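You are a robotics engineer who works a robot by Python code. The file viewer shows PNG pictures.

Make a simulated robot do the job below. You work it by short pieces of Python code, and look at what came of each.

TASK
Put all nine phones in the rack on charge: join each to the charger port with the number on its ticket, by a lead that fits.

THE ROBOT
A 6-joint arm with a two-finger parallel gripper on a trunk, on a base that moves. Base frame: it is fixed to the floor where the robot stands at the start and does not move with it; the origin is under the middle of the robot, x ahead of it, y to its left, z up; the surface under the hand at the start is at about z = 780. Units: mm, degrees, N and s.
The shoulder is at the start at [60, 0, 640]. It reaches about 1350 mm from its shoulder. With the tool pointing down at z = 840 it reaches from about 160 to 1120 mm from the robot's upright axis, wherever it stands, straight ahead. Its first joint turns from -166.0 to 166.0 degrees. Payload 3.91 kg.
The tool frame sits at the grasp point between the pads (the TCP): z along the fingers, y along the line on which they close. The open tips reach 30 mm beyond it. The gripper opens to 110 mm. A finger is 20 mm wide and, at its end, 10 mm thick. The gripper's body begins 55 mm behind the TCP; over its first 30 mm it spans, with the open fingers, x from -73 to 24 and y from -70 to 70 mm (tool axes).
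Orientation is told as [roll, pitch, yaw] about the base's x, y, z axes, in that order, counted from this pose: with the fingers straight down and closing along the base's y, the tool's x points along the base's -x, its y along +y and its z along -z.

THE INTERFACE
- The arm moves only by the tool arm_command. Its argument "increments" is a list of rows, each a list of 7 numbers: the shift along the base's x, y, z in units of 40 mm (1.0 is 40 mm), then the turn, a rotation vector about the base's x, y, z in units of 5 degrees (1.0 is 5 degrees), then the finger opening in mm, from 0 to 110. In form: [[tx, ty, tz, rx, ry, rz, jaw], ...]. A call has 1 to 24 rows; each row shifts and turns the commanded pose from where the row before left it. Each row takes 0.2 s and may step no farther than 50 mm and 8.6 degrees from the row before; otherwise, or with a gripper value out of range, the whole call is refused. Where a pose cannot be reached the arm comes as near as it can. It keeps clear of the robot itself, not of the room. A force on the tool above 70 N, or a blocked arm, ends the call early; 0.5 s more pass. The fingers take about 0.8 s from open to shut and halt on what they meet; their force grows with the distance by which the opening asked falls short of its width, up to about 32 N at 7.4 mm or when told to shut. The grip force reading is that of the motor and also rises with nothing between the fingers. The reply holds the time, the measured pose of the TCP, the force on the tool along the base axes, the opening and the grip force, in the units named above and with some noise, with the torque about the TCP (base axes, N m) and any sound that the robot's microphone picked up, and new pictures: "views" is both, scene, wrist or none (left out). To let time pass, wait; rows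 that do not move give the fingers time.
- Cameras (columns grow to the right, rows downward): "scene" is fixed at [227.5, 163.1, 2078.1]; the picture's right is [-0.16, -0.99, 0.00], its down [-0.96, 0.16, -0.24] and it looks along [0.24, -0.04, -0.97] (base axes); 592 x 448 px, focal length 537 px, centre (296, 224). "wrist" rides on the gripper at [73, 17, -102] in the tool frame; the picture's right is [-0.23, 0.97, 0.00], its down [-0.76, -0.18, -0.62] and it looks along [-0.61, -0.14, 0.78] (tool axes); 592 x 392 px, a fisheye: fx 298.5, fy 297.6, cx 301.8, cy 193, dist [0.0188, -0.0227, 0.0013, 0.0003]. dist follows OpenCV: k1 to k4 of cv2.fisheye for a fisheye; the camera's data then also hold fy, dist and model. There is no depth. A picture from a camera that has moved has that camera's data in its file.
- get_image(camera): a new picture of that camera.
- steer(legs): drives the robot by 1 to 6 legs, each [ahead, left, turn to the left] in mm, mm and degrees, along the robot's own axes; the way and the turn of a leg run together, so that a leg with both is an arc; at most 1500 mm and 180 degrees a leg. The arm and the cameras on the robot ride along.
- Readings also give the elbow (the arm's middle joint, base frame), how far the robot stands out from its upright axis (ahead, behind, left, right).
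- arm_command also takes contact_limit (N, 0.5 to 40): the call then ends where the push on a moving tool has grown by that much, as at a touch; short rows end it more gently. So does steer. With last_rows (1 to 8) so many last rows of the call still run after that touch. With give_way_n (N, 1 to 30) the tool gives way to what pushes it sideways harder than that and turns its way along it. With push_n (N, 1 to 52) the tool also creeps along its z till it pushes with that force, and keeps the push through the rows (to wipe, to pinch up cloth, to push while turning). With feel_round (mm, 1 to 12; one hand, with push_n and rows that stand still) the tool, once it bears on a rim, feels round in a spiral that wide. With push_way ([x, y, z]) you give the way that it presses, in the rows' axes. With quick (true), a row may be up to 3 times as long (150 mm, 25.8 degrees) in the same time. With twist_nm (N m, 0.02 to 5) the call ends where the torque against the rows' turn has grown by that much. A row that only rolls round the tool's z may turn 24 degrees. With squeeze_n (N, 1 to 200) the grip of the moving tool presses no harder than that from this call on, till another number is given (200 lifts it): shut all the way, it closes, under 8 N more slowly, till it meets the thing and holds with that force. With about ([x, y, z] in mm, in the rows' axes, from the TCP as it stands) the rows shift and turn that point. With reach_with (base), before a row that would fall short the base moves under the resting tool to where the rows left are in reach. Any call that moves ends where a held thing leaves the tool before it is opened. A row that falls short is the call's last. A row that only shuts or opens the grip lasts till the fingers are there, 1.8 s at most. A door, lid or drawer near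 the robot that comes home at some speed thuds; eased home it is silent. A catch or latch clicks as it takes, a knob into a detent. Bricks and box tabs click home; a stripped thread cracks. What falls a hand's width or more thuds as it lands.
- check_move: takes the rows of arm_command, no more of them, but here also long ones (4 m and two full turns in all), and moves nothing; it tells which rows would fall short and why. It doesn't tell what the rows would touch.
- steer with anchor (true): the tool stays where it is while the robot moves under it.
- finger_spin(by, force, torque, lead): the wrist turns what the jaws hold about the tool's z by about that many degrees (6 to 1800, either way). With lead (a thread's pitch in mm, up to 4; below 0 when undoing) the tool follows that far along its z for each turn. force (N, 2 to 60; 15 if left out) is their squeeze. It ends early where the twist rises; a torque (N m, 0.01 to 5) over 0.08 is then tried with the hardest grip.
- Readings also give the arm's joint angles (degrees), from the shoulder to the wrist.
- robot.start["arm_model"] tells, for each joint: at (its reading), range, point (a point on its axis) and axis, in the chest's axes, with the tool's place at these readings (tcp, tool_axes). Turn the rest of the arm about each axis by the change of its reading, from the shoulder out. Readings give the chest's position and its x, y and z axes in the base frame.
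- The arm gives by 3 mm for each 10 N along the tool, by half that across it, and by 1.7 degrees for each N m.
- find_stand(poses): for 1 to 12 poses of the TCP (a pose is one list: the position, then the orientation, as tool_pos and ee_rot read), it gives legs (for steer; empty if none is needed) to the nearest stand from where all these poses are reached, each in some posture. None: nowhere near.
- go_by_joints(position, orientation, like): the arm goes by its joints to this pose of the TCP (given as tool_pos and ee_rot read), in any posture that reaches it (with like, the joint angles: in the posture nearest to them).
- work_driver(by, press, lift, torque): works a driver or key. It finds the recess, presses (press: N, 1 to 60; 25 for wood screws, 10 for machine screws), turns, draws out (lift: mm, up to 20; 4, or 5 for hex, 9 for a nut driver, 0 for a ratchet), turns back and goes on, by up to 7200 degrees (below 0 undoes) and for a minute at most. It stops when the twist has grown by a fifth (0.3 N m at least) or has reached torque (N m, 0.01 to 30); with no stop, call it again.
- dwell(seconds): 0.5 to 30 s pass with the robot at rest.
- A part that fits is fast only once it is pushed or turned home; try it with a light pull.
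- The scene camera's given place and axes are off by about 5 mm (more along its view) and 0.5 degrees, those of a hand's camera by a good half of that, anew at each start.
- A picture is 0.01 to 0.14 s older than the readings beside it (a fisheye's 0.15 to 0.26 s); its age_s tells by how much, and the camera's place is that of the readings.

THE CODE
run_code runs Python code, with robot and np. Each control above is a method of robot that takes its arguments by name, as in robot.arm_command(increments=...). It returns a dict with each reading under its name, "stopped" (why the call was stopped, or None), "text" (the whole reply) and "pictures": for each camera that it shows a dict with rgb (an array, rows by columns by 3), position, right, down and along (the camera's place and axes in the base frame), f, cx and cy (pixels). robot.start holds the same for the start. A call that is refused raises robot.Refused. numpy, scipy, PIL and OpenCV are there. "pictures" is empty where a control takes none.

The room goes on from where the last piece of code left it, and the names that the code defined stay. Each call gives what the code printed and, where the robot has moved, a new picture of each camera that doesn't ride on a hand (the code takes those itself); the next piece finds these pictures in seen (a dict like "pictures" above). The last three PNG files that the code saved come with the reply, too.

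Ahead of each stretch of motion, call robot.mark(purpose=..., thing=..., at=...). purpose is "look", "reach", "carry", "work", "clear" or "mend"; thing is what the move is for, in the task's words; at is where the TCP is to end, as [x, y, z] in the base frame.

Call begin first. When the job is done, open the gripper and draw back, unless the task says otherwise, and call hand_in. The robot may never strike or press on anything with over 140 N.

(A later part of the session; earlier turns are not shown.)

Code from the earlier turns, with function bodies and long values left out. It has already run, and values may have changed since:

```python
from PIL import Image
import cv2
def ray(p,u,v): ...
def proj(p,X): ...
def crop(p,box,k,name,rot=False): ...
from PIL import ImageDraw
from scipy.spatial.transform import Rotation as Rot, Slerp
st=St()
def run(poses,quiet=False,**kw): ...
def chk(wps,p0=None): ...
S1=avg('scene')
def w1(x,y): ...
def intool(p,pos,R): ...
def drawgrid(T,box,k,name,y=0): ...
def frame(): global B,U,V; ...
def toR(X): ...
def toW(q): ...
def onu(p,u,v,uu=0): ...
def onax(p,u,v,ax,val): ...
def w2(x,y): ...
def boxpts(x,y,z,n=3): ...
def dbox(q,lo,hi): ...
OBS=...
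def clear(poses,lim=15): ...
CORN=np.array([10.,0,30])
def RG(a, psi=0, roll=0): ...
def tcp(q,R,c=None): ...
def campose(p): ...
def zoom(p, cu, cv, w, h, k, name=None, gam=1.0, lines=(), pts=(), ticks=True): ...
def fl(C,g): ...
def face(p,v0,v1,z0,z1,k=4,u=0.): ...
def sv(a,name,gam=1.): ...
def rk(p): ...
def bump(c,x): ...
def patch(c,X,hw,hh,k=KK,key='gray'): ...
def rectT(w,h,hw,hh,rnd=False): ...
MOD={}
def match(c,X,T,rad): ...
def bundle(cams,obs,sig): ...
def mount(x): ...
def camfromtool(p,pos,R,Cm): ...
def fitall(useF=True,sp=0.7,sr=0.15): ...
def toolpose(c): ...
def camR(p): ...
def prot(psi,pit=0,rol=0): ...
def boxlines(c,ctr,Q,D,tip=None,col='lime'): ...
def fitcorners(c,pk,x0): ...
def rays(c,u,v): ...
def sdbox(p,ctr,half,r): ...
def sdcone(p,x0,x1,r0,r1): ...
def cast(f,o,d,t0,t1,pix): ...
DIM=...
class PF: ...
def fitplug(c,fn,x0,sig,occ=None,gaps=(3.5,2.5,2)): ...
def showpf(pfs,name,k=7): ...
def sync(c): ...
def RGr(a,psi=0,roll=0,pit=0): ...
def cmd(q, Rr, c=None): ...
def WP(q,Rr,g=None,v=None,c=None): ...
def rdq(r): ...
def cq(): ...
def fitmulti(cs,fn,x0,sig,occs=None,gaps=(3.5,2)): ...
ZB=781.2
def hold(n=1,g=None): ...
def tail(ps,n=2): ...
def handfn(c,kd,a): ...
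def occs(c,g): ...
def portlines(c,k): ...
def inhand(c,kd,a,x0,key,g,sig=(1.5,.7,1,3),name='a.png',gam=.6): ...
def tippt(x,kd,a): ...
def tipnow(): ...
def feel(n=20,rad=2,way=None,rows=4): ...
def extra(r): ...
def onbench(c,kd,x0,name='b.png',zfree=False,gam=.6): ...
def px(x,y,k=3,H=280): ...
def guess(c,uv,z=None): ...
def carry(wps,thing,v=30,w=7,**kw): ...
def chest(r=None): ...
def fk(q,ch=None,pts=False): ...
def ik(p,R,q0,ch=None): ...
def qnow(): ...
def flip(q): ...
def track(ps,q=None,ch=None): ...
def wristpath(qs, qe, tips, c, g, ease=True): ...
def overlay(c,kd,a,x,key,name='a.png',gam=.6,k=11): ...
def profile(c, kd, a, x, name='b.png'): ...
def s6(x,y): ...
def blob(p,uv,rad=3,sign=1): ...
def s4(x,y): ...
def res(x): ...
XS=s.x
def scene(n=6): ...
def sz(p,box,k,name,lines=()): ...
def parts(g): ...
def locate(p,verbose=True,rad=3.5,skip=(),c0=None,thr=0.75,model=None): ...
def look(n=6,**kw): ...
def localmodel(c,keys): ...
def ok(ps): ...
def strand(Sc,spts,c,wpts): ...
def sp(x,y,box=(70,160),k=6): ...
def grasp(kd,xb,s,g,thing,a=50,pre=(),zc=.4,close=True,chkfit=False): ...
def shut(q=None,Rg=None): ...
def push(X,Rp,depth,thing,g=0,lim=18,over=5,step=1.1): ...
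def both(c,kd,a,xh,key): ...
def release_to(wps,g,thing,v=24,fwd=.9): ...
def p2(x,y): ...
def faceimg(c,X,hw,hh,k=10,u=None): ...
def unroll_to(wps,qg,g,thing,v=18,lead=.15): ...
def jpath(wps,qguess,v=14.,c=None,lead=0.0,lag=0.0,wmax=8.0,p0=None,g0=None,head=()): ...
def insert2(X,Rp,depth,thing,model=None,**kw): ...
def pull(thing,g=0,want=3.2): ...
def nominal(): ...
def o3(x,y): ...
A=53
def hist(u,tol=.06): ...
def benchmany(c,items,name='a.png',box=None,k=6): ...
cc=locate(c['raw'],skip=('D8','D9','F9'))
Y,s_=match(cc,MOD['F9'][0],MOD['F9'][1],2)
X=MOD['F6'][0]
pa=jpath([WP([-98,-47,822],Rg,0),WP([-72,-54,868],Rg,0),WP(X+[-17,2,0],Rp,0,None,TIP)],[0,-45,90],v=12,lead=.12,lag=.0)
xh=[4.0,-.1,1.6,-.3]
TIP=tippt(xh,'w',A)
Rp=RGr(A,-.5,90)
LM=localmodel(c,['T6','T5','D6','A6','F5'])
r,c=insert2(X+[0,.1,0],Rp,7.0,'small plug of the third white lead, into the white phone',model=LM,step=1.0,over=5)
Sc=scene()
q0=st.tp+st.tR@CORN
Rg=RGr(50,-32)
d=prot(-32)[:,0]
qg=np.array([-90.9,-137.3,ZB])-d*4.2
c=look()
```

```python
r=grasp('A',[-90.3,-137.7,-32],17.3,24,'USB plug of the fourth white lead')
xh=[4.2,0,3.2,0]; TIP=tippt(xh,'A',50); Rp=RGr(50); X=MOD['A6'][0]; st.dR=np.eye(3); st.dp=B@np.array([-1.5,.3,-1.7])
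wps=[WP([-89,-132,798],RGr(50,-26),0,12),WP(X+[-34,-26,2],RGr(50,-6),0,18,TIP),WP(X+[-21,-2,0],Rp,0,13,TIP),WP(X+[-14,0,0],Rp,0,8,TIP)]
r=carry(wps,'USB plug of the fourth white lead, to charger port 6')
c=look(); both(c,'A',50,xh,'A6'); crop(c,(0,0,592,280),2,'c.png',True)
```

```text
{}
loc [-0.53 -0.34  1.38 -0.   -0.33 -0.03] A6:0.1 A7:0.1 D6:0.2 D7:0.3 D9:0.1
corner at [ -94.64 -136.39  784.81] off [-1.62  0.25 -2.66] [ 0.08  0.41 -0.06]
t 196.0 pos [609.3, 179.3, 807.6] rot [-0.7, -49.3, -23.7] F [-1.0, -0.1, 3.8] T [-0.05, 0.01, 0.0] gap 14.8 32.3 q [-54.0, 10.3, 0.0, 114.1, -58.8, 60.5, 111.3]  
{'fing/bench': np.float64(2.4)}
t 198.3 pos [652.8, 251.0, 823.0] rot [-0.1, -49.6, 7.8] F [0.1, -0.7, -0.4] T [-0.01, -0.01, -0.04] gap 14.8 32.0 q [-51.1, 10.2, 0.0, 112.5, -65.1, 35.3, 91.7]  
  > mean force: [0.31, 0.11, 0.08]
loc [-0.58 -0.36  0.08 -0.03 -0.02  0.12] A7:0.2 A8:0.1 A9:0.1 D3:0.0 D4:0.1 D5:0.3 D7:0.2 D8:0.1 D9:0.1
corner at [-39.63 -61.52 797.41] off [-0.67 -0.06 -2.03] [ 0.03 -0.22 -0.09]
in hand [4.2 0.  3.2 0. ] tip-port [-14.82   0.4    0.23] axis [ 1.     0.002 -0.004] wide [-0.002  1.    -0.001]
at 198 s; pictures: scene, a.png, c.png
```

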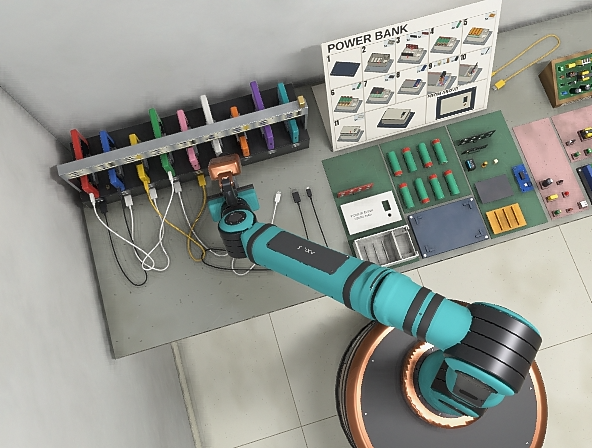

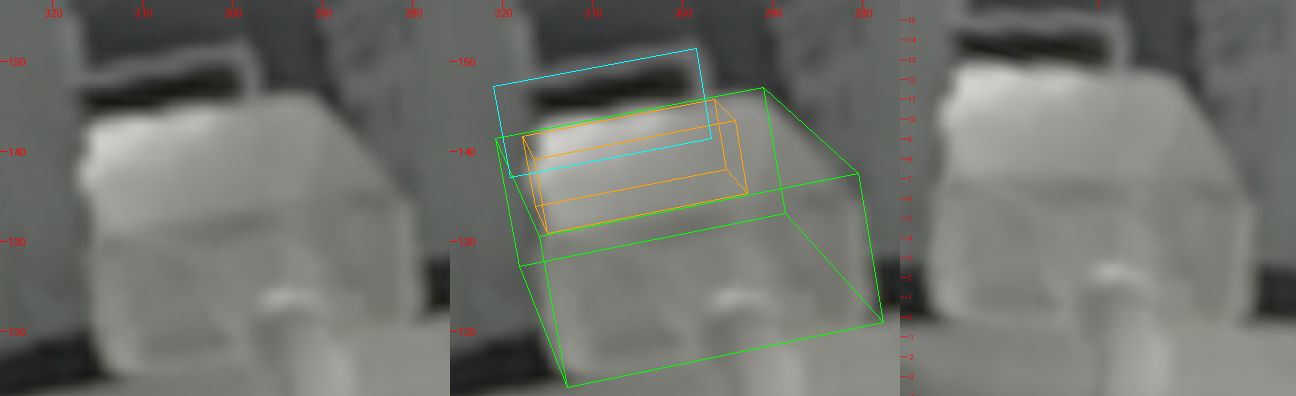

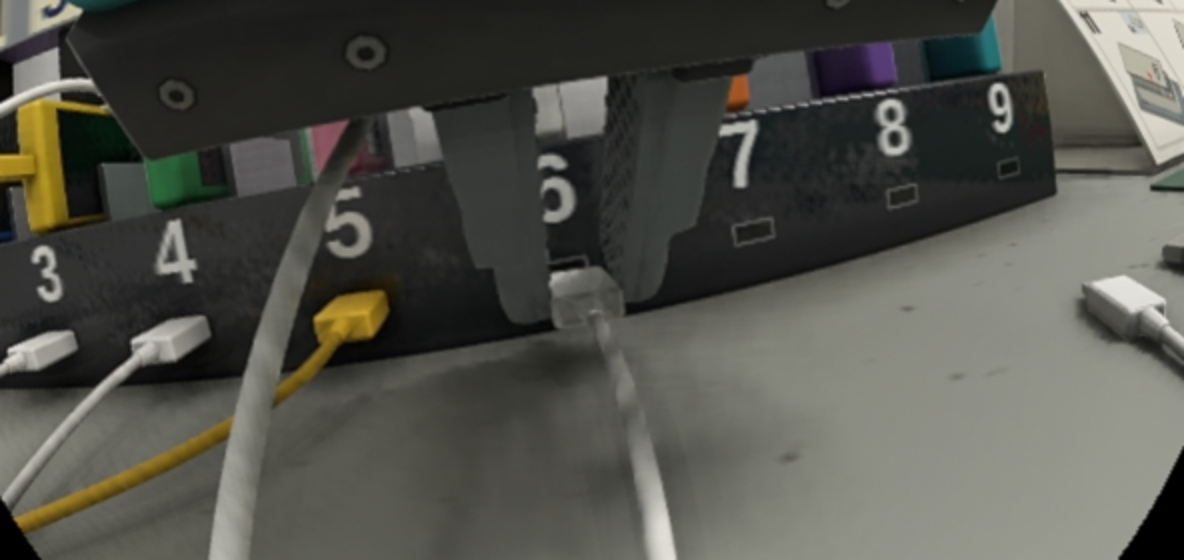

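```python
xh=[4.2,0,3.55,0]; TIP=tippt(xh,'A',50)
r=push(X,Rp,7.0,'USB plug of the fourth white lead, into charger port 6',step=1.2)
c=look(verbose=False); print(tipnow()-X)
if 'snap' in r['text'] and pull('USB plug in charger port 6'):
    MOD.pop('A6'); q0=st.tp+st.tR@CORN; st.dR=np.eye(3); st.dp=B@np.array([-1.2,0,-2.2])
    release_to([WP(q0+[-18,-1,18],RGr(50),26,14),WP([-85,-130,830],RGr(50),25),WP([-130,-205,826],RGr(50),24),WP([-134,-212.5,816],RGr(50,.5),24,12)],26,'USB plug in charger port 6',v=30)
    c=look(); crop(c,(0,0,592,280),2,'a.png',True)
    xA8,xs8=benchmany(c,[('A',proj(c,[-119,-212.5,789]),0),('k',proj(c,[-115,-246,787.5]),0)],'b.png')
```

```text
17 {'fing/rack': np.float64(5.7)}
t 201.9 pos [674.5, 252.3, 822.6] rot [-0.1, -49.4, 7.9] F [-13.4, -2.5, -2.7] T [-0.07, 0.37, -0.05] gap 14.8 31.9 q [-49.6, 11.7, 0.0, 110.5, -63.9, 34.3, 89.5]  
  > heard: snap
corner at [-17.12 -61.78 796.97] off [ 4.25 -0.15 -2.28] [ 0.02 -0.57 -0.27]
[7.69742494 0.1765176  0.09445394]
corner at [-17.01 -61.76 796.79] off [-2.81 -0.17 -2.1 ] [ 0.05  0.03 -0.15]
pull [ 3.7 -0.4 -3.2] moved 0.11 of 6.9 []
{'fing/rack': np.float64(6.1)}
t 208.7 pos [578.3, 88.7, 842.8] rot [0.1, -50.1, 8.3] F [-0.2, 0.8, -0.5] T [0.0, 0.03, 0.03] gap 24.8 0.0 q [-45.5, -6.4, 0.0, 129.3, -66.2, 30.4, 88.8]  
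  > mean force: [-0.13, -0.18, 0.02]
loc [-0.06  0.19  0.33  0.1  -0.15  0.1 ] A7:0.0 F7:0.2 F9:0.0 D5:0.0 D6:0.1 D7:0.2
corner at [-134.29 -211.53  816.99] off [-0.91 -0.97 -3.19] [-0.16  0.38 -0.42]
A [-118.05 -213.78   -0.77] rms 5.1
k [-114.9  -248.07   -1.18] rms 5.2
at 209 s; pictures: scene, a.png, b.png
```

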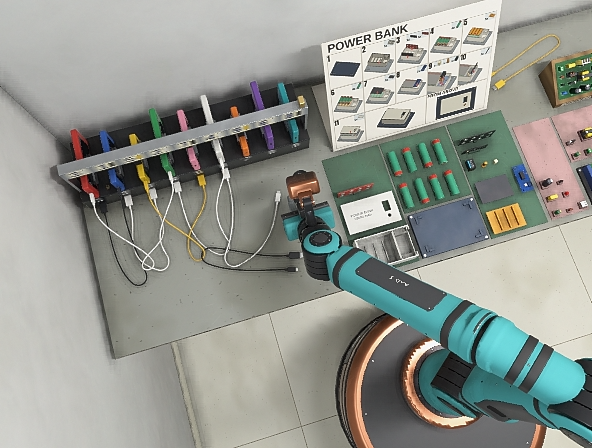

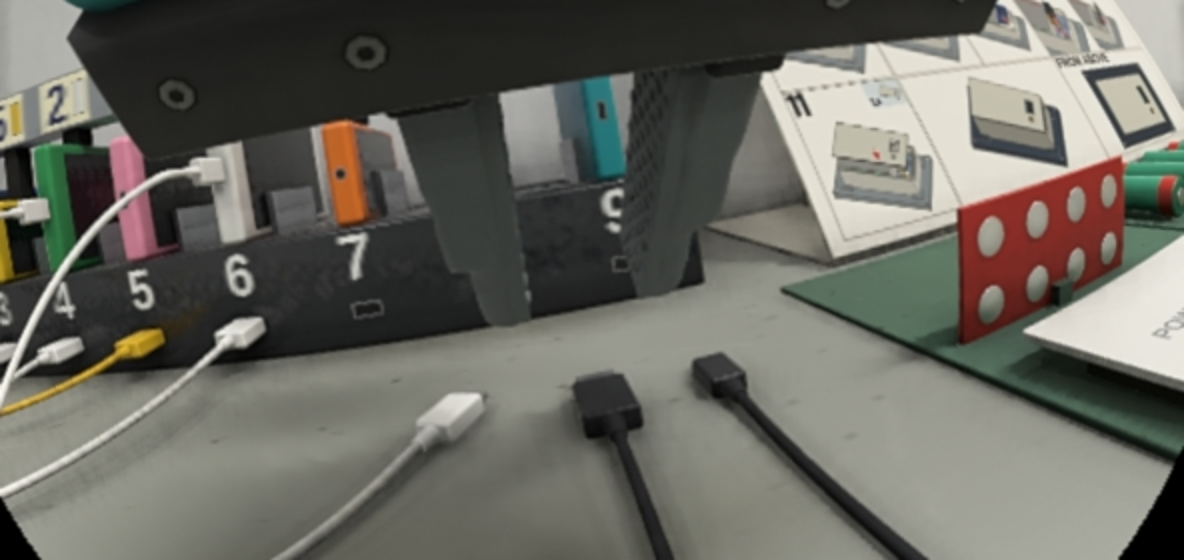

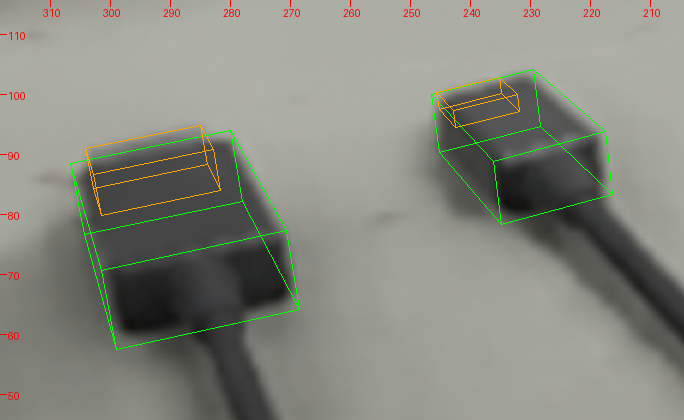

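```python
Sc=scene(); S1r=bump(rk(S1),XS)
def topz(c,uv,base):
    d=ray(c,*uv); t=((base[:2]-c['position'][:2])@d[:2])/(d[:2]@d[:2]); return c['position']+t*d
a=guess(c,p2(962,343),783); b=guess(c,p2(1122,272),783); print('plate',a.round(),b.round(),topz(c,p2(958,208),a).round(),topz(c,p2(1122,157),b).round())
print('mat corner',guess(c,p2(783,291),783).round(),'poster foot',guess(c,p2(833,260),781).round(),guess(c,p2(710,230),781).round())
pf_=guess(c,p2(833,260),781); print('poster edge',[onax(c,*p2(*xy),1,pf_[1]).round() for xy in((800,175),(768,90))])
def orthoR(c,u0,u1,v0,v1,z,k=2,grid=50):
    us=np.arange(u1,u0,-1/k); vs=np.arange(v1,v0,-1/k); uv=proj(c,np.stack(np.broadcast_arrays(us[:,None],vs[None,:],z),-1)).astype(np.float32)
    im=Image.fromarray(cv2.remap(c['rgb'],uv[...,0],uv[...,1],cv2.INTER_CUBIC)); d=ImageDraw.Draw(im)
    for x in range(int(np.ceil(u0/grid))*grid,int(u1),grid):
        d.text((2,(u1-x)*k-5),str(x),fill='red')
        for y in range(int(np.ceil(v0/grid))*grid,int(v1),grid):
            cx,cy=(v1-y)*k,(u1-x)*k; d.line([(cx-2,cy),(cx+2,cy)],fill='red'); d.line([(cx,cy-2),(cx,cy+2)],fill='red')
    for y in range(int(np.ceil(v0/grid))*grid,int(v1),grid): d.text(((v1-y)*k-10,2),str(y),fill='red')
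    return im
orthoR(S1r,-390,260,-1120,-220,783,1.6).save('a.png')
h=hist(-77.74); zoom(h,55,225,110,70,7,'b.png',.8)
print('case',[ (guess(h,p2(*xy),783)).round() for xy in((1058,172),(1158,165))]); cb=guess(h,p2(1058,172),783); print(topz(h,p2(1057,118),cb).round())
```

```text
plate [-145. -314.  783.] [-151. -395.  783.] [-145. -315.  823.] [-153. -396.  824.]
mat corner [ -47. -303.  783.] poster foot [ -12. -349.  781.] [ 153. -342.  781.]
poster edge [array([  11., -349.,  824.]), array([  33., -349.,  872.])]
case [array([-261., -334.,  783.]), array([-344., -297.,  783.])]
[-265. -333.  826.]
at 209 s; pictures: a.png, b.png
```

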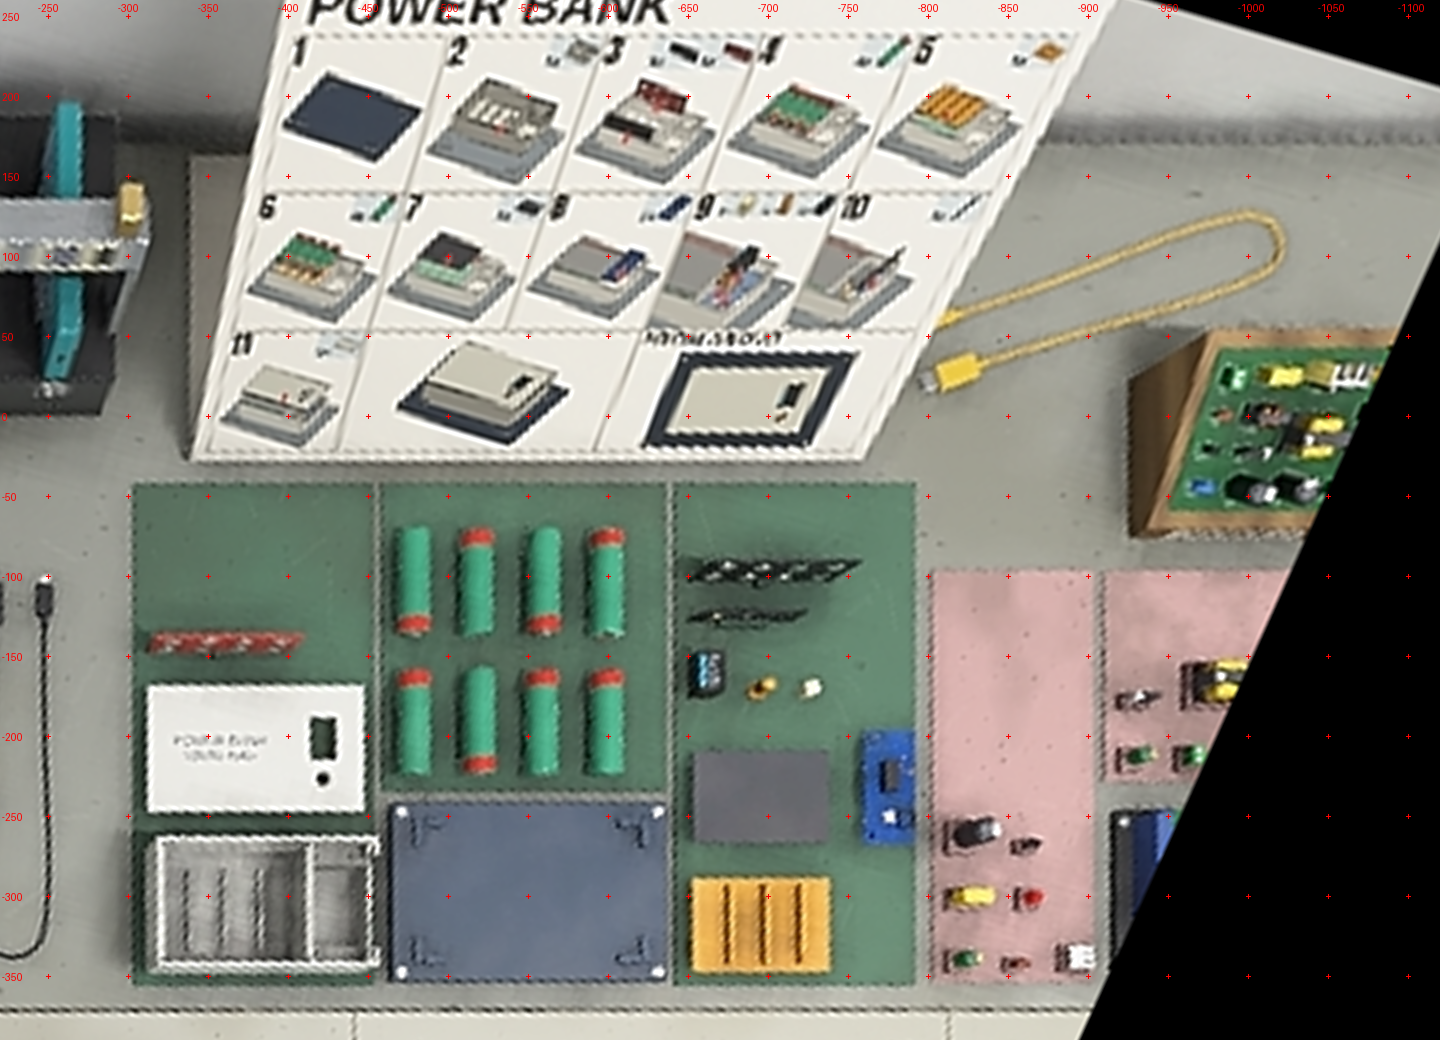

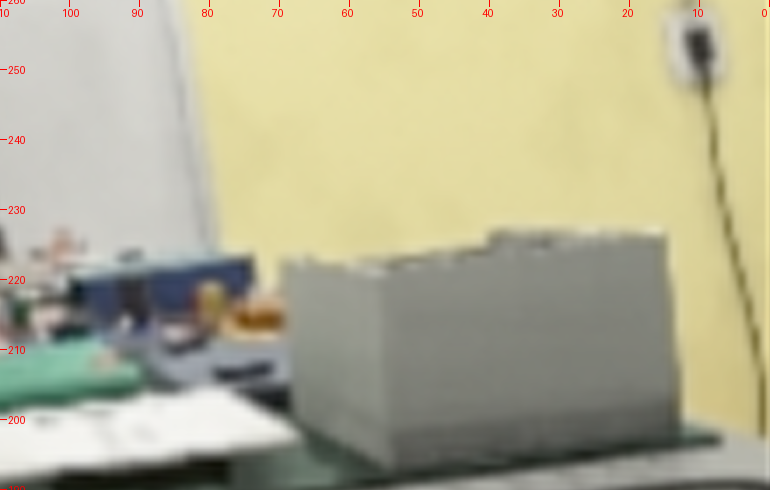

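```python
OBS['plate']=((-154,-402,780),(-139,-311,825)); OBS['lid']=((-252,-452,780),(-165,-308,803)); OBS['case']=((-348,-455,780),(-260,-305,830))
OBS.pop('poster')
for i,(z0,u0) in enumerate(((780,-28),(820,-8),(860,11),(900,30),(950,54),(1000,78))): OBS['poster%d'%i]=((u0,-765,z0),(190,-335,z0+50 if i<5 else 1130))
r=grasp('A',[-118.7,-213.5,-.5],17.3,24,'USB plug of the right black lead')
xh=[4.2,0,3.2,0]; TIP=tippt(xh,'A',50); Rp=RGr(50); X=MOD['A8'][0]; st.dR=np.eye(3); st.dp=B@np.array([-1.2,0,-2.])
wps=[WP([-114,-213,798],Rp,0,12),WP(X+[-46,-14,2],Rp,0,20,TIP),WP(X+[-24,-1,0],Rp,0,14,TIP),WP(X+[-14,0,0],Rp,0,9,TIP)]
r=carry(wps,'USB plug of the right black lead, to charger port 8')
c=look(); both(c,'A',50,xh,'A8'); crop(c,(0,0,592,280),2,'c.png',True)
```

```text
{}
loc [ 0.35  0.15  1.    0.07 -0.34  0.04] F5:0.2 A7:0.2 A9:0.0 D4:0.0 D5:0.1 D6:0.1 D7:0.1 D9:0.0
corner at [-122.36 -214.69  784.18] off [-1.44  0.27 -2.97] [ 0.15  0.15 -0.32]
t 210.9 pos [589.7, 88.4, 809.7] rot [-0.1, -49.5, 7.1] F [0.6, -1.5, 3.2] T [-0.05, -0.05, 0.0] gap 14.5 32.0 q [-44.9, -3.4, 0.0, 130.2, -71.4, 29.7, 95.7]  
{'fing/bench': np.float64(2.5)}
t 213.0 pos [670.0, 126.0, 825.4] rot [0.4, -49.9, 7.6] F [0.4, -0.4, -1.0] T [-0.01, 0.02, 0.0] gap 14.5 32.0 q [-41.7, 3.2, 0.0, 121.2, -68.2, 27.2, 89.2]  
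  > mean force: [0.13, 0.45, -0.27]
loc [ 0.55 -0.32  0.86  0.08 -0.11  0.08] F5:0.2 A7:0.3 A9:0.0 D5:0.2 D6:0.2 D7:0.1 D9:0.1
corner at [ -39.12 -185.58  798.47] off [-0.88 -0.05 -3.39] [-0.27  0.13 -0.25]
in hand [4.2 0.  3.2 0. ] tip-port [-14.33   0.14   1.45] axis [1.    0.004 0.002] wide [-0.004  1.     0.005]
at 213 s; pictures: scene, a.png, c.png
```

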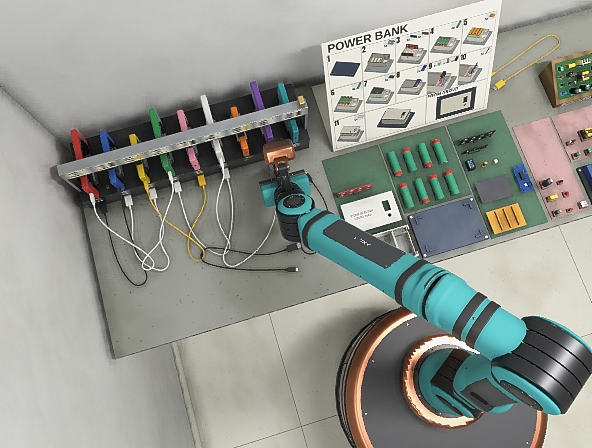

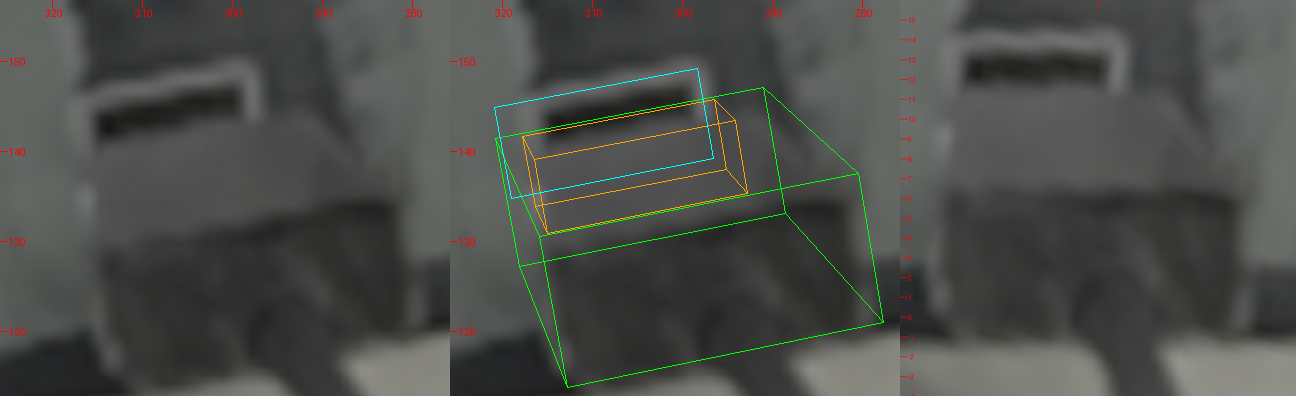

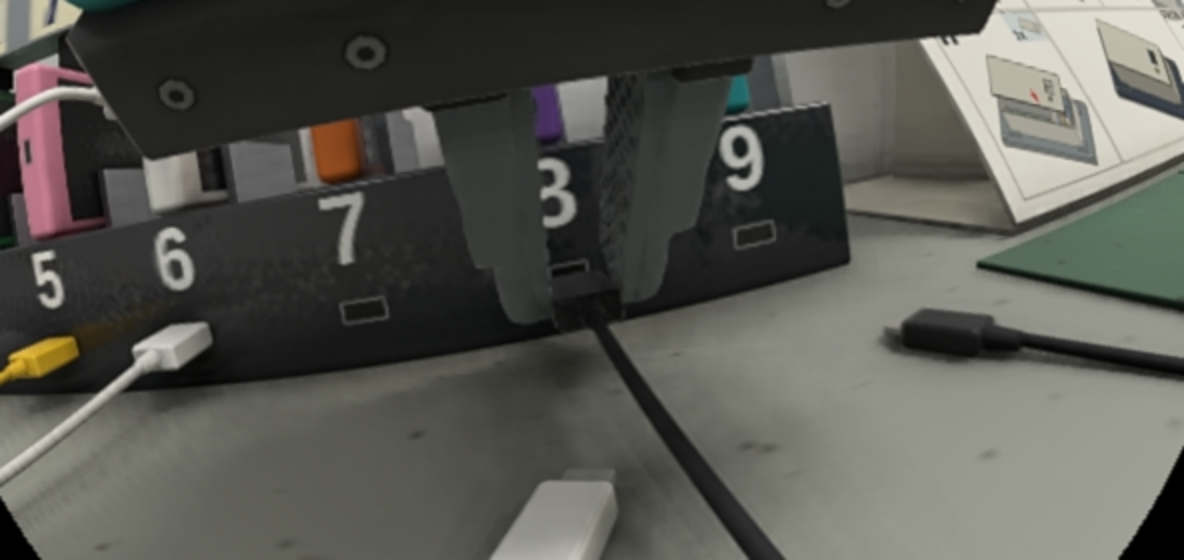

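```python
xh=[4.2,0,2.6,0]; TIP=tippt(xh,'A',50)
r=push(X,Rp,7.0,'USB plug of the right black lead, into charger port 8',step=1.2)
c=look(verbose=False); print(tipnow()-X)
if 'snap' in r['text'] and pull('USB plug in charger port 8'):
    MOD.pop('A8'); q0=st.tp+st.tR@CORN; st.dR=np.eye(3); st.dp=B@np.array([-1.2,0,-2.6])
    Rg=RGr(53,-31); d=prot(-31)[:,0]; qg=np.array([-107,-167.7,ZB])-d*4.5
    release_to([WP(q0+[-18,0,18],RGr(50),25,14),WP([-80,-172,826],RGr(52,-18),21),WP(qg-d*10+[0,0,34],Rg,18,16)],26,'USB plug in charger port 8',v=22)
    c=look(); crop(c,(0,0,592,280),2,'a.png',True)
    xs6,=benchmany(c,[('w',proj(c,[-107,-167.7,788]),-31)],'b.png')
```

```text
17 {'fing/rack': np.float64(5.7)}
t 217.5 pos [692.0, 131.7, 824.0] rot [-0.5, -49.5, 7.9] F [-3.9, -0.7, 0.7] T [0.0, 0.03, 0.04] gap 14.5 31.9 q [-40.8, 5.0, 0.0, 118.9, -66.6, 27.3, 86.9] STOP stopped in row 17: the force on the tool changed by as much as was asked; the commanded pose now lies on the row's line, as far along as the tool got
  > heard: snap
corner at [ -17.92 -185.21  798.22] off [ 0.7   0.13 -1.31] [-0.04  0.27  0.02]
[6.89208935 0.34811722 0.44633931]
corner at [ -17.93 -185.22  798.06] off [-1.46  0.14 -1.15] [0.04 0.67 0.03]
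pull [ 4.  -0.7  1.6] moved -0.01 of 2.2 []
{'fing/rack': np.float64(5.4)}
t 222.9 pos [585.7, 151.4, 838.0] rot [-0.1, -53.1, -23.3] F [0.1, -1.0, 0.0] T [-0.01, 0.01, -0.03] gap 18.9 0.0 q [-55.0, 5.7, 0.0, 117.6, -62.4, 62.2, 112.6]  
  > mean force: [-0.13, -0.05, 0.27]
loc [-1.05 -0.07  1.35  0.08 -0.41  0.01] A7:0.1 F7:0.1 A9:0.0 F9:0.1 D6:0.3 D7:0.2 D8:0.5 D9:0.1
corner at [-120.  -159.9  812.6] off [-0.63 -0.34  0.  ] [ 0.07  0.52 -0.03]
w [-104.7  -169.19  -25.52] rms 9.6
at 223 s; pictures: scene, a.png, b.png
```

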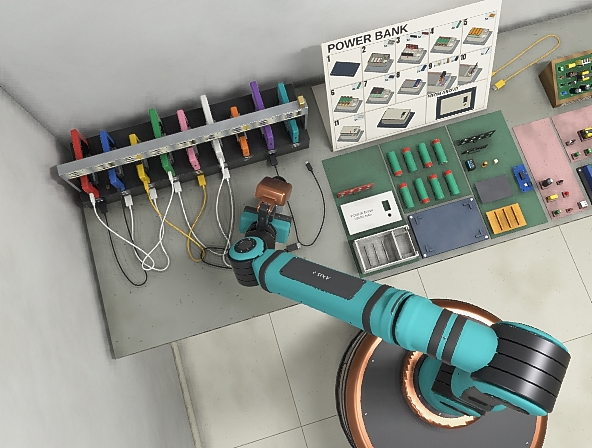

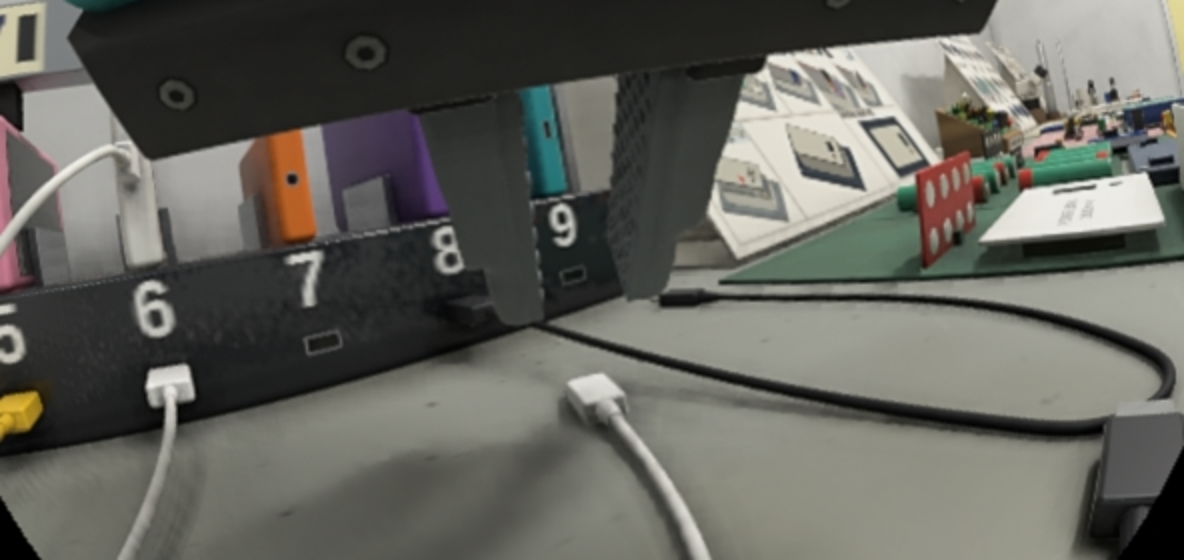

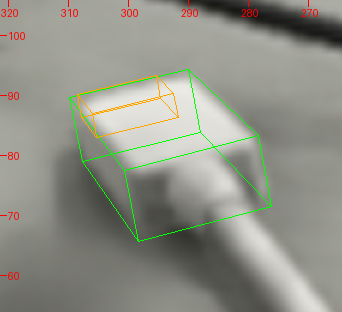

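```python
r=grasp('w',[-105.3,-168.9,-26],16,18,'small plug of the fourth white lead',a=53)
xh=[4.5,0,2.3,0]; TIP=tippt(xh,'w',A); X=MOD['F8'][0]; Rp=RGr(A,-.5,90); st.dR=np.eye(3); st.dp=B@np.array([-1.,.5,0.])
pa=jpath([WP([-104,-168,826],Rg,0),WP([-72,-176,876],Rg,0),WP(X+[-16,2,0],Rp,0,None,TIP)],[-10,-45,98],v=12,lead=.1,lag=.0)
print(clear(pa+[(*cmd(X+[7,0,0],Rp,TIP),10)],30))
```

```text
{}
loc [ 0.01 -0.37  0.61  0.06 -0.27 -0.03] A7:0.2 A9:0.1 D6:0.1 D7:0.2 D9:0.1
corner at [-109.31 -166.59  784.84] off [-0.66 -0.67 -0.44] [ 0.25  0.31 -0.09]
t 225.1 pos [595.9, 144.2, 807.4] rot [0.2, -53.2, -18.5] F [1.2, -0.6, 3.1] T [-0.07, -0.03, 0.02] gap 10.9 31.8 q [-53.4, 6.2, 0.0, 120.8, -66.9, 55.8, 113.9]  
....++++++...........
tilt -0.75
N 16 q [-53.   6. 120. -66.  55. 113.] -> [-28.   2. 133. -22. -47. 105.] {'fing/bench': np.float64(4.4), 'wrist/case': np.float64(2.3)}
{'fing/bench': np.float64(4.4), 'cam/bench': np.float64(19.3), 'body/plate': np.float64(16.9), 'wrist/case': np.float64(2.3), 'copper/poster0': np.float64(14.0), 'wrist/lid': np.float64(14.9), 'fing/rack': np.float64(5.4), 'copper/plate': np.float64(26.6), 'copper/poster1': np.float64(12.2), 'copper/poster2': np.float64(28.9), 'wrist/plate': np.float64(10.9)}
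at 225 s; pictures: scene
```

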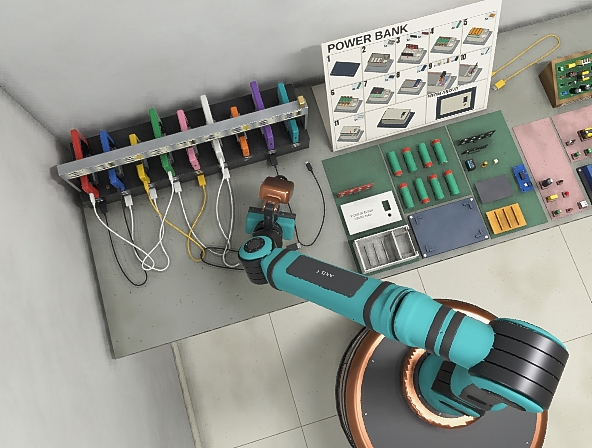

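```python
def armpts(q):
    p,R,P=fk(q,pts=True); ax=Rot.from_matrix(fk(q+[0,0,0,0,1,0])[1]@R.T).as_rotvec(); ax/=np.linalg.norm(ax); wc=P[4]
    f=P[3]-wc; f/=np.linalg.norm(f); e1=np.cross(ax,f); th=np.linspace(0,6.28,25)[:,None]
    drum=np.vstack([wc+h*ax+r_*(np.cos(th)*f+np.sin(th)*e1) for h,r_ in((-50,36),(-35,42),(0,42),(35,42),(50,36))])
    fore=np.vstack([wc+s*f+46*(np.cos(th)*ax+np.sin(th)*e1) for s in(50,100,150,200,300)])
    neck=np.vstack([p-s*R[:,2]+42*(np.cos(th)*R[:,0]+np.sin(th)*R[:,1]) for s in(115,140,170)])
    return dict(drum=drum,fore=fore,neck=neck)
def clearq(ps,lim=25,q=None):
    out={}
    for q in track(ps,q):
        for n,P in armpts(q).items():
            for o,(lo,hi) in OBS.items():
                d=dbox(toR(P),lo,hi).min()
                if d<lim: out[n+'/'+o]=round(float(min(out.get(n+'/'+o,99),d)),1)
    return out
print(clearq(pa+[(*cmd(X+[7,0,0],Rp,TIP),10)]))
print(toR(armpts(track(pa)[-1])['drum'].mean(0)))
```

```text
{'drum/case': 3.1, 'drum/lid': 22.6, 'neck/plate': 14.7, 'drum/plate': 24.7}
[-224.25313512 -328.85035003  876.98981567]
at 225 s; pictures: none, as the robot has not moved
```

```python
pa=jpath([WP([-104,-168,830],Rg,0),WP([-72,-174,888],Rg,0),WP(X+[-18,2,14],Rp,0,None,TIP),WP(X+[-10,2.5,0],Rp,0,None,TIP)],[-10,-45,98],v=12,lead=.1,lag=.05)
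cl=clearq(pa); print(cl); assert min(cl.values())>6
robot.mark(purpose='carry',thing='small plug of the fourth white lead, to the purple phone',at=pa[-1][0].tolist())
r=run(tail(pa)); extra(r)
c=look(); both(c,'w',A,xh,'F8'); crop(c,(0,0,592,280),2,'c.png',True)
```

```text
......++++...........
tilt -0.5
N 17 q [-53.   6. 120. -66.  55. 113.] -> [-28.   2. 132. -22. -47. 106.] {'fing/bench': np.float64(4.8), 'wrist/case': np.float64(5.1)}
{'drum/case': 4.8, 'neck/plate': 15.3, 'drum/lid': 23.0}
Traceback (most recent call last):
  File "code87", line 3, in <module>
    cl=clearq(pa); print(cl); assert min(cl.values())>6
                                     ^^^^^^^^^^^^^^^^^^
AssertionError
at 225 s; pictures: scene
```

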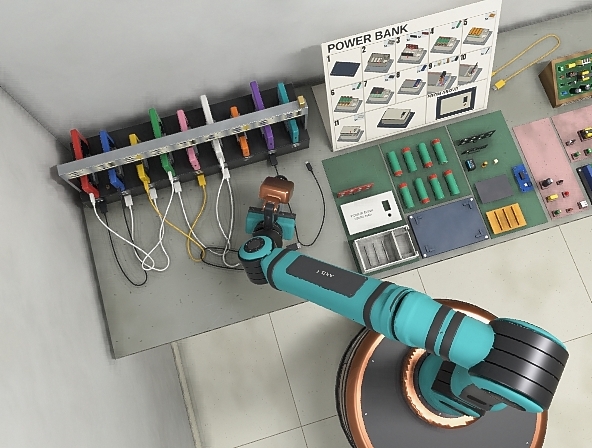

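```python
def oxy(x,y): return np.array([260-y/1.6,-220-x/1.6,783.])
for xy in((156,838),(378,838),(156,968)):
    print(onax(S1r,*proj(S1r,oxy(*xy)),2,826).round())
OBS['case']=((-348,-455,780),(-267,-308,827))
cl=clearq(pa); print(cl); assert min(cl.values())>8
robot.mark(purpose='carry',thing='small plug of the fourth white lead, to the purple phone',at=pa[-1][0].tolist())
r=run(tail(pa)); extra(r)
c=look(); both(c,'w',A,xh,'F8'); crop(c,(0,0,592,280),2,'c.png',True)
```

```text
[-271. -310.  826.]
[-271. -444.  826.]
[-350. -310.  826.]
{'drum/case': 12.3, 'neck/plate': 15.3, 'drum/lid': 23.0}
t 229.0 pos [674.9, 107.9, 874.4] rot [90.2, -0.1, -45.8] F [-0.2, 0.2, 0.5] T [-0.01, 0.01, 0.03] gap 10.9 31.6 q [-28.2, 2.2, 0.0, 132.8, -22.0, -47.6, 105.2]  
  > mean force: [-0.09, -0.19, 0.06]
loc [ 0.81  0.39  0.24  0.07 -0.34 -0.01] A7:0.1 F7:0.1 D8:0.0
corner at [ -34.26 -180.66  875.57] off [-0.02  0.56  0.29] [-0.11  0.48  0.01]
in hand [4.5 0.  2.3 0. ] tip-port [-10.98   2.43  -0.1 ] axis [ 1.    -0.009  0.008] wide [-0.008 -0.002  1.   ]
at 229 s; pictures: scene, a.png, c.png
```

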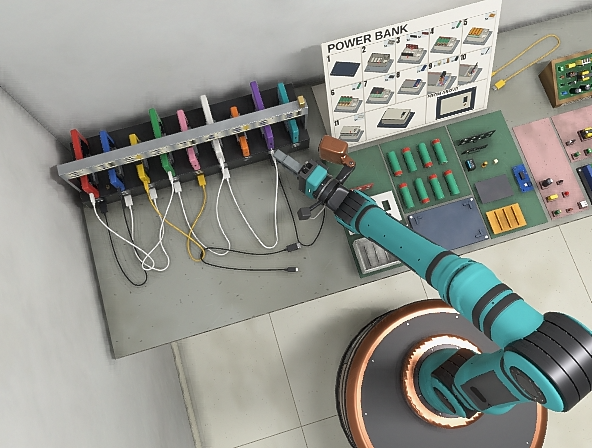

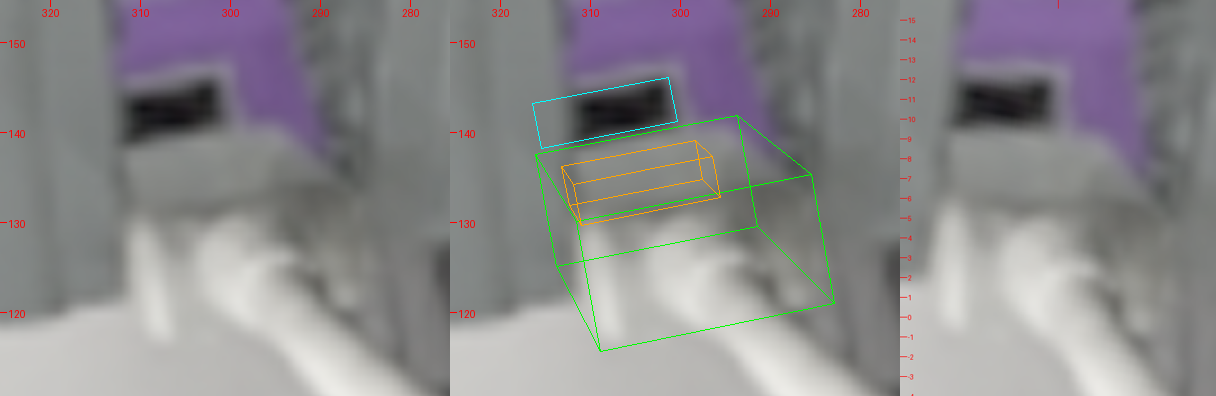

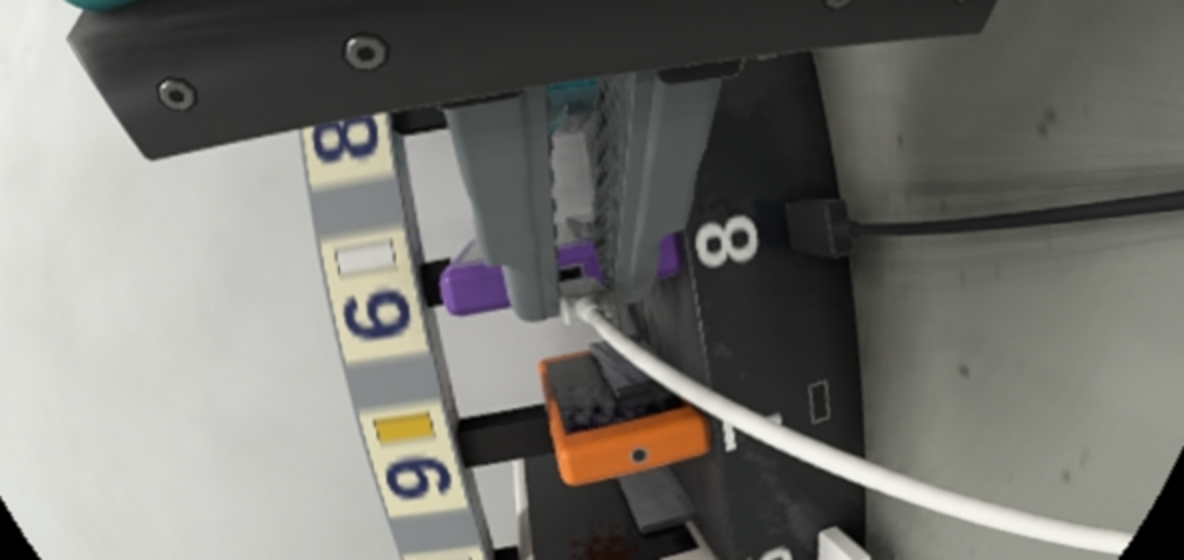

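```python
xh=[4.3,-.05,2.2,0]; TIP=tippt(xh,'w',A)
LM=localmodel(c,['T8','T7','D8','A7','F7']); st.LM=LM
r,c=insert2(X+[0,.1,.1],Rp,7.0,'small plug of the fourth white lead, into the purple phone',model=LM,step=1.0,over=5)
held='snap' in r['text'] and pull('small plug in the purple phone')
Sc=scene(); orthoR(Sc,-390,30,-460,100,785,2).save('b.png')
```

```text
loc [ 0.53  0.39  0.53 -0.04 -0.23  0.11] T8:0.0 T7:0.0 D8:0.1 F7:0.0
corner at [ -27.72 -182.35  875.82] off [ 0.11 -0.19  0.48] [-0.27  0.3   0.5 ]
tip-port [-4.65  0.55 -0.27]
16 {'fing/rack': np.float64(3.9), 'copper/poster1': np.float64(9.9), 'wrist/plate': np.float64(11.0)}
t 233.5 pos [694.9, 107.5, 874.3] rot [89.7, 0.0, -44.9] F [-13.5, 0.5, 1.8] T [0.01, -0.07, 0.44] gap 10.8 31.4 q [-26.7, 3.7, 0.0, 130.9, -25.4, -47.3, 107.6]  
  > heard: snap
corner at [ -15.85 -183.71  875.64] off [4.87 0.43 0.85] [-0.07  0.34 -0.31]
tip-port [ 7.27 -0.29 -0.35]
corner at [ -15.86 -183.72  875.82] off [-1.12  0.44  0.67] [-0.1   0.21  0.25]
pull [1.9 3.4 1.1] moved -0.02 of 6.0 []
at 235 s; pictures: scene, b.png
```

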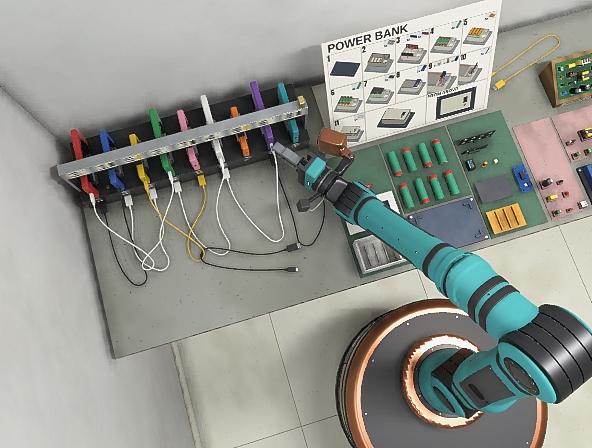

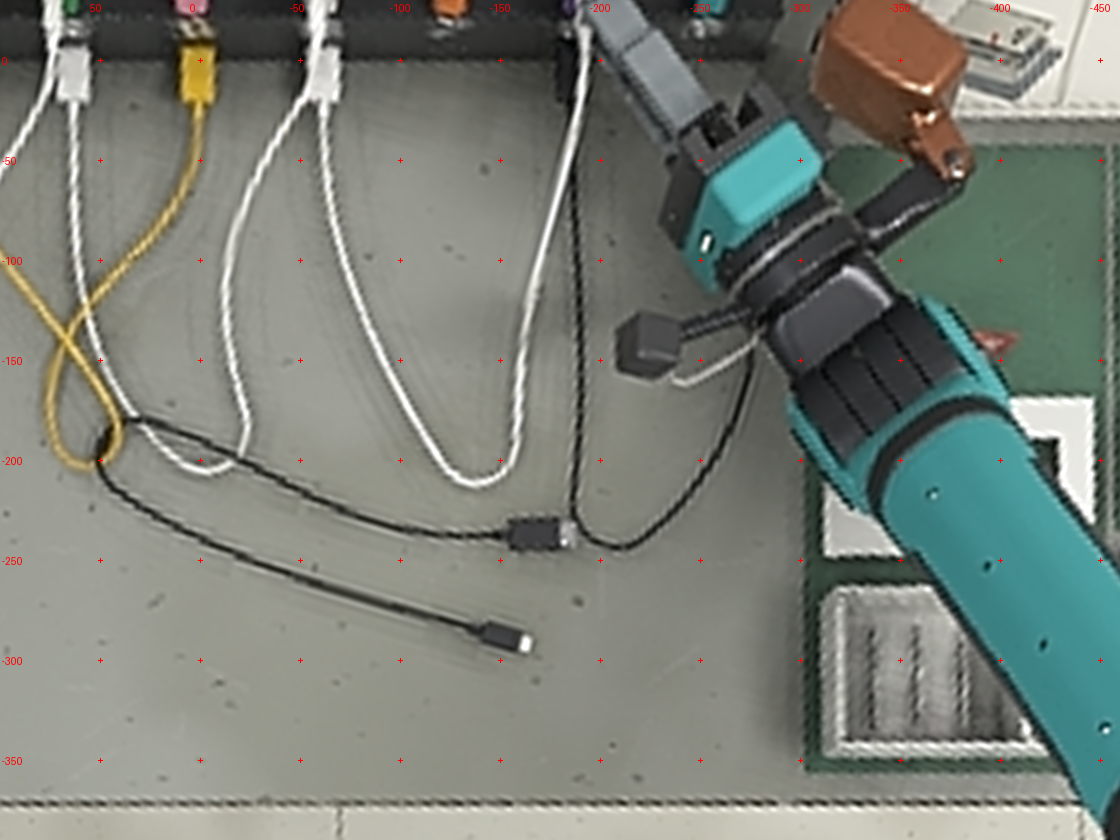

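```python
MOD.pop('F8'); st.LM=None; q0=st.tp+st.tR@CORN; st.dR=np.eye(3); st.dp=B@np.array([-.5,0,.3])
Rg=RGr(50,-90); d=prot(-90)[:,0]; qg=np.array([-237.,-167,ZB])-d*4.2
for qq,RR in((qg,Rg),([-288,-147,ZB],RGr(53,-105))):
    p,R=cmd(qq,RR); print(ik(p,R,[-60,10,110,-30,90,140]).round())
pr=st.p+U*.8; hd=[(pr,st.R,22)]*2
wps=[WP(q0+[-17,-13,3],st.tR,22),WP(q0+[-42,-12,34],st.tR,22),WP([-150,-165,915],st.tR,24),WP([-228,-152,865],Rg,24),WP(qg-d*10+[0,0,36],Rg,24)]
pa=jpath(wps,[-30,90,140],v=14,lead=.12,lag=.05,p0=pr,g0=22,head=hd); print(clearq(pa))
```

```text
[-57.  14. 109. -30.  97. 147.]
[-58.  16. 108. -20. 105. 159.]
.......+++...........
tilt -0.5
N 24 q [-27.   4. 131. -25. -47. 107.] -> [-58.  13. 106. -30. 101. 145.] {'fing/rack': np.float64(9.2), 'copper/poster1': np.float64(12.4), 'body/plate': np.float64(8.8)}
{'drum/case': 18.2, 'neck/plate': 13.8}
at 235 s; pictures: scene
```

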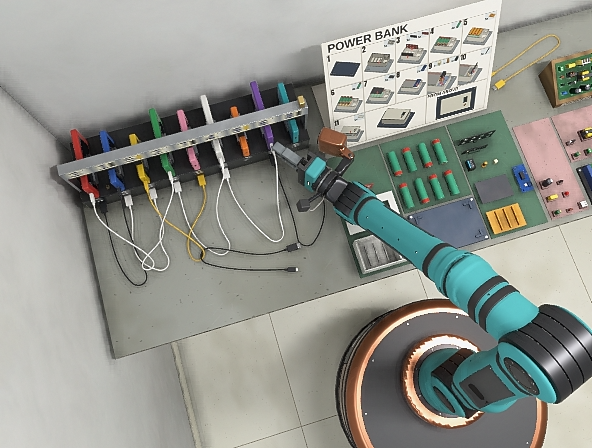

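```python
wps=[WP(q0+[-9,-10,1],st.tR,22),WP(q0+[-20,-11,20],st.tR,22),WP(q0+[-50,-2,42],st.tR,22),WP([-150,-165,915],st.tR,24),WP([-228,-152,865],Rg,24),WP(qg-d*10+[0,0,36],Rg,24)]
pa=jpath(wps,[-30,90,140],v=14.5,lead=.12,lag=.03,p0=pr,g0=22,head=hd,wmax=8.3); print(clearq(pa)); assert len(pa)<=24
robot.mark(purpose='clear',thing='small plug in the purple phone',at=pa[3][0].tolist())
run(hd,quiet=True); r=run(tail(pa)); extra(r)
c=look(); crop(c,(0,0,592,280),2,'a.png',True)
xA7,xs7=benchmany(c,[('A',proj(c,[-237,-167,789]),-90),('k',proj(c,[-289,-151,787.5]),-105)],'b.png')
```

```text
.......++++..........
tilt -0.25
N 24 q [-27.   4. 131. -25. -47. 107.] -> [-58.  13. 106. -30. 101. 145.] {'fing/rack': np.float64(8.3), 'copper/poster1': np.float64(11.6)}
{'drum/case': 21.7, 'neck/plate': 13.2}
t 241.8 pos [482.0, 151.7, 843.3] rot [0.4, -50.2, -82.5] F [-0.5, 0.0, 0.3] T [-0.04, 0.0, 0.02] gap 23.9 0.1 q [-57.7, 13.0, 0.0, 106.6, -30.5, 101.0, 145.4]  
  > mean force: [-0.23, 0.47, 0.23]
loc [ 0.16  0.04  0.23 -0.07 -0.13  0.08] A9:0.1 D9:0.1
corner at [-236.87 -153.66  817.44] off [-0.63  0.86  0.06] [ 0.38  0.36 -0.2 ]
A [-237.62 -167.96  -89.2 ] rms 5.8
k [-288.72 -150.95 -106.5 ] rms 7.4
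at 242 s; pictures: scene, a.png, b.png
```

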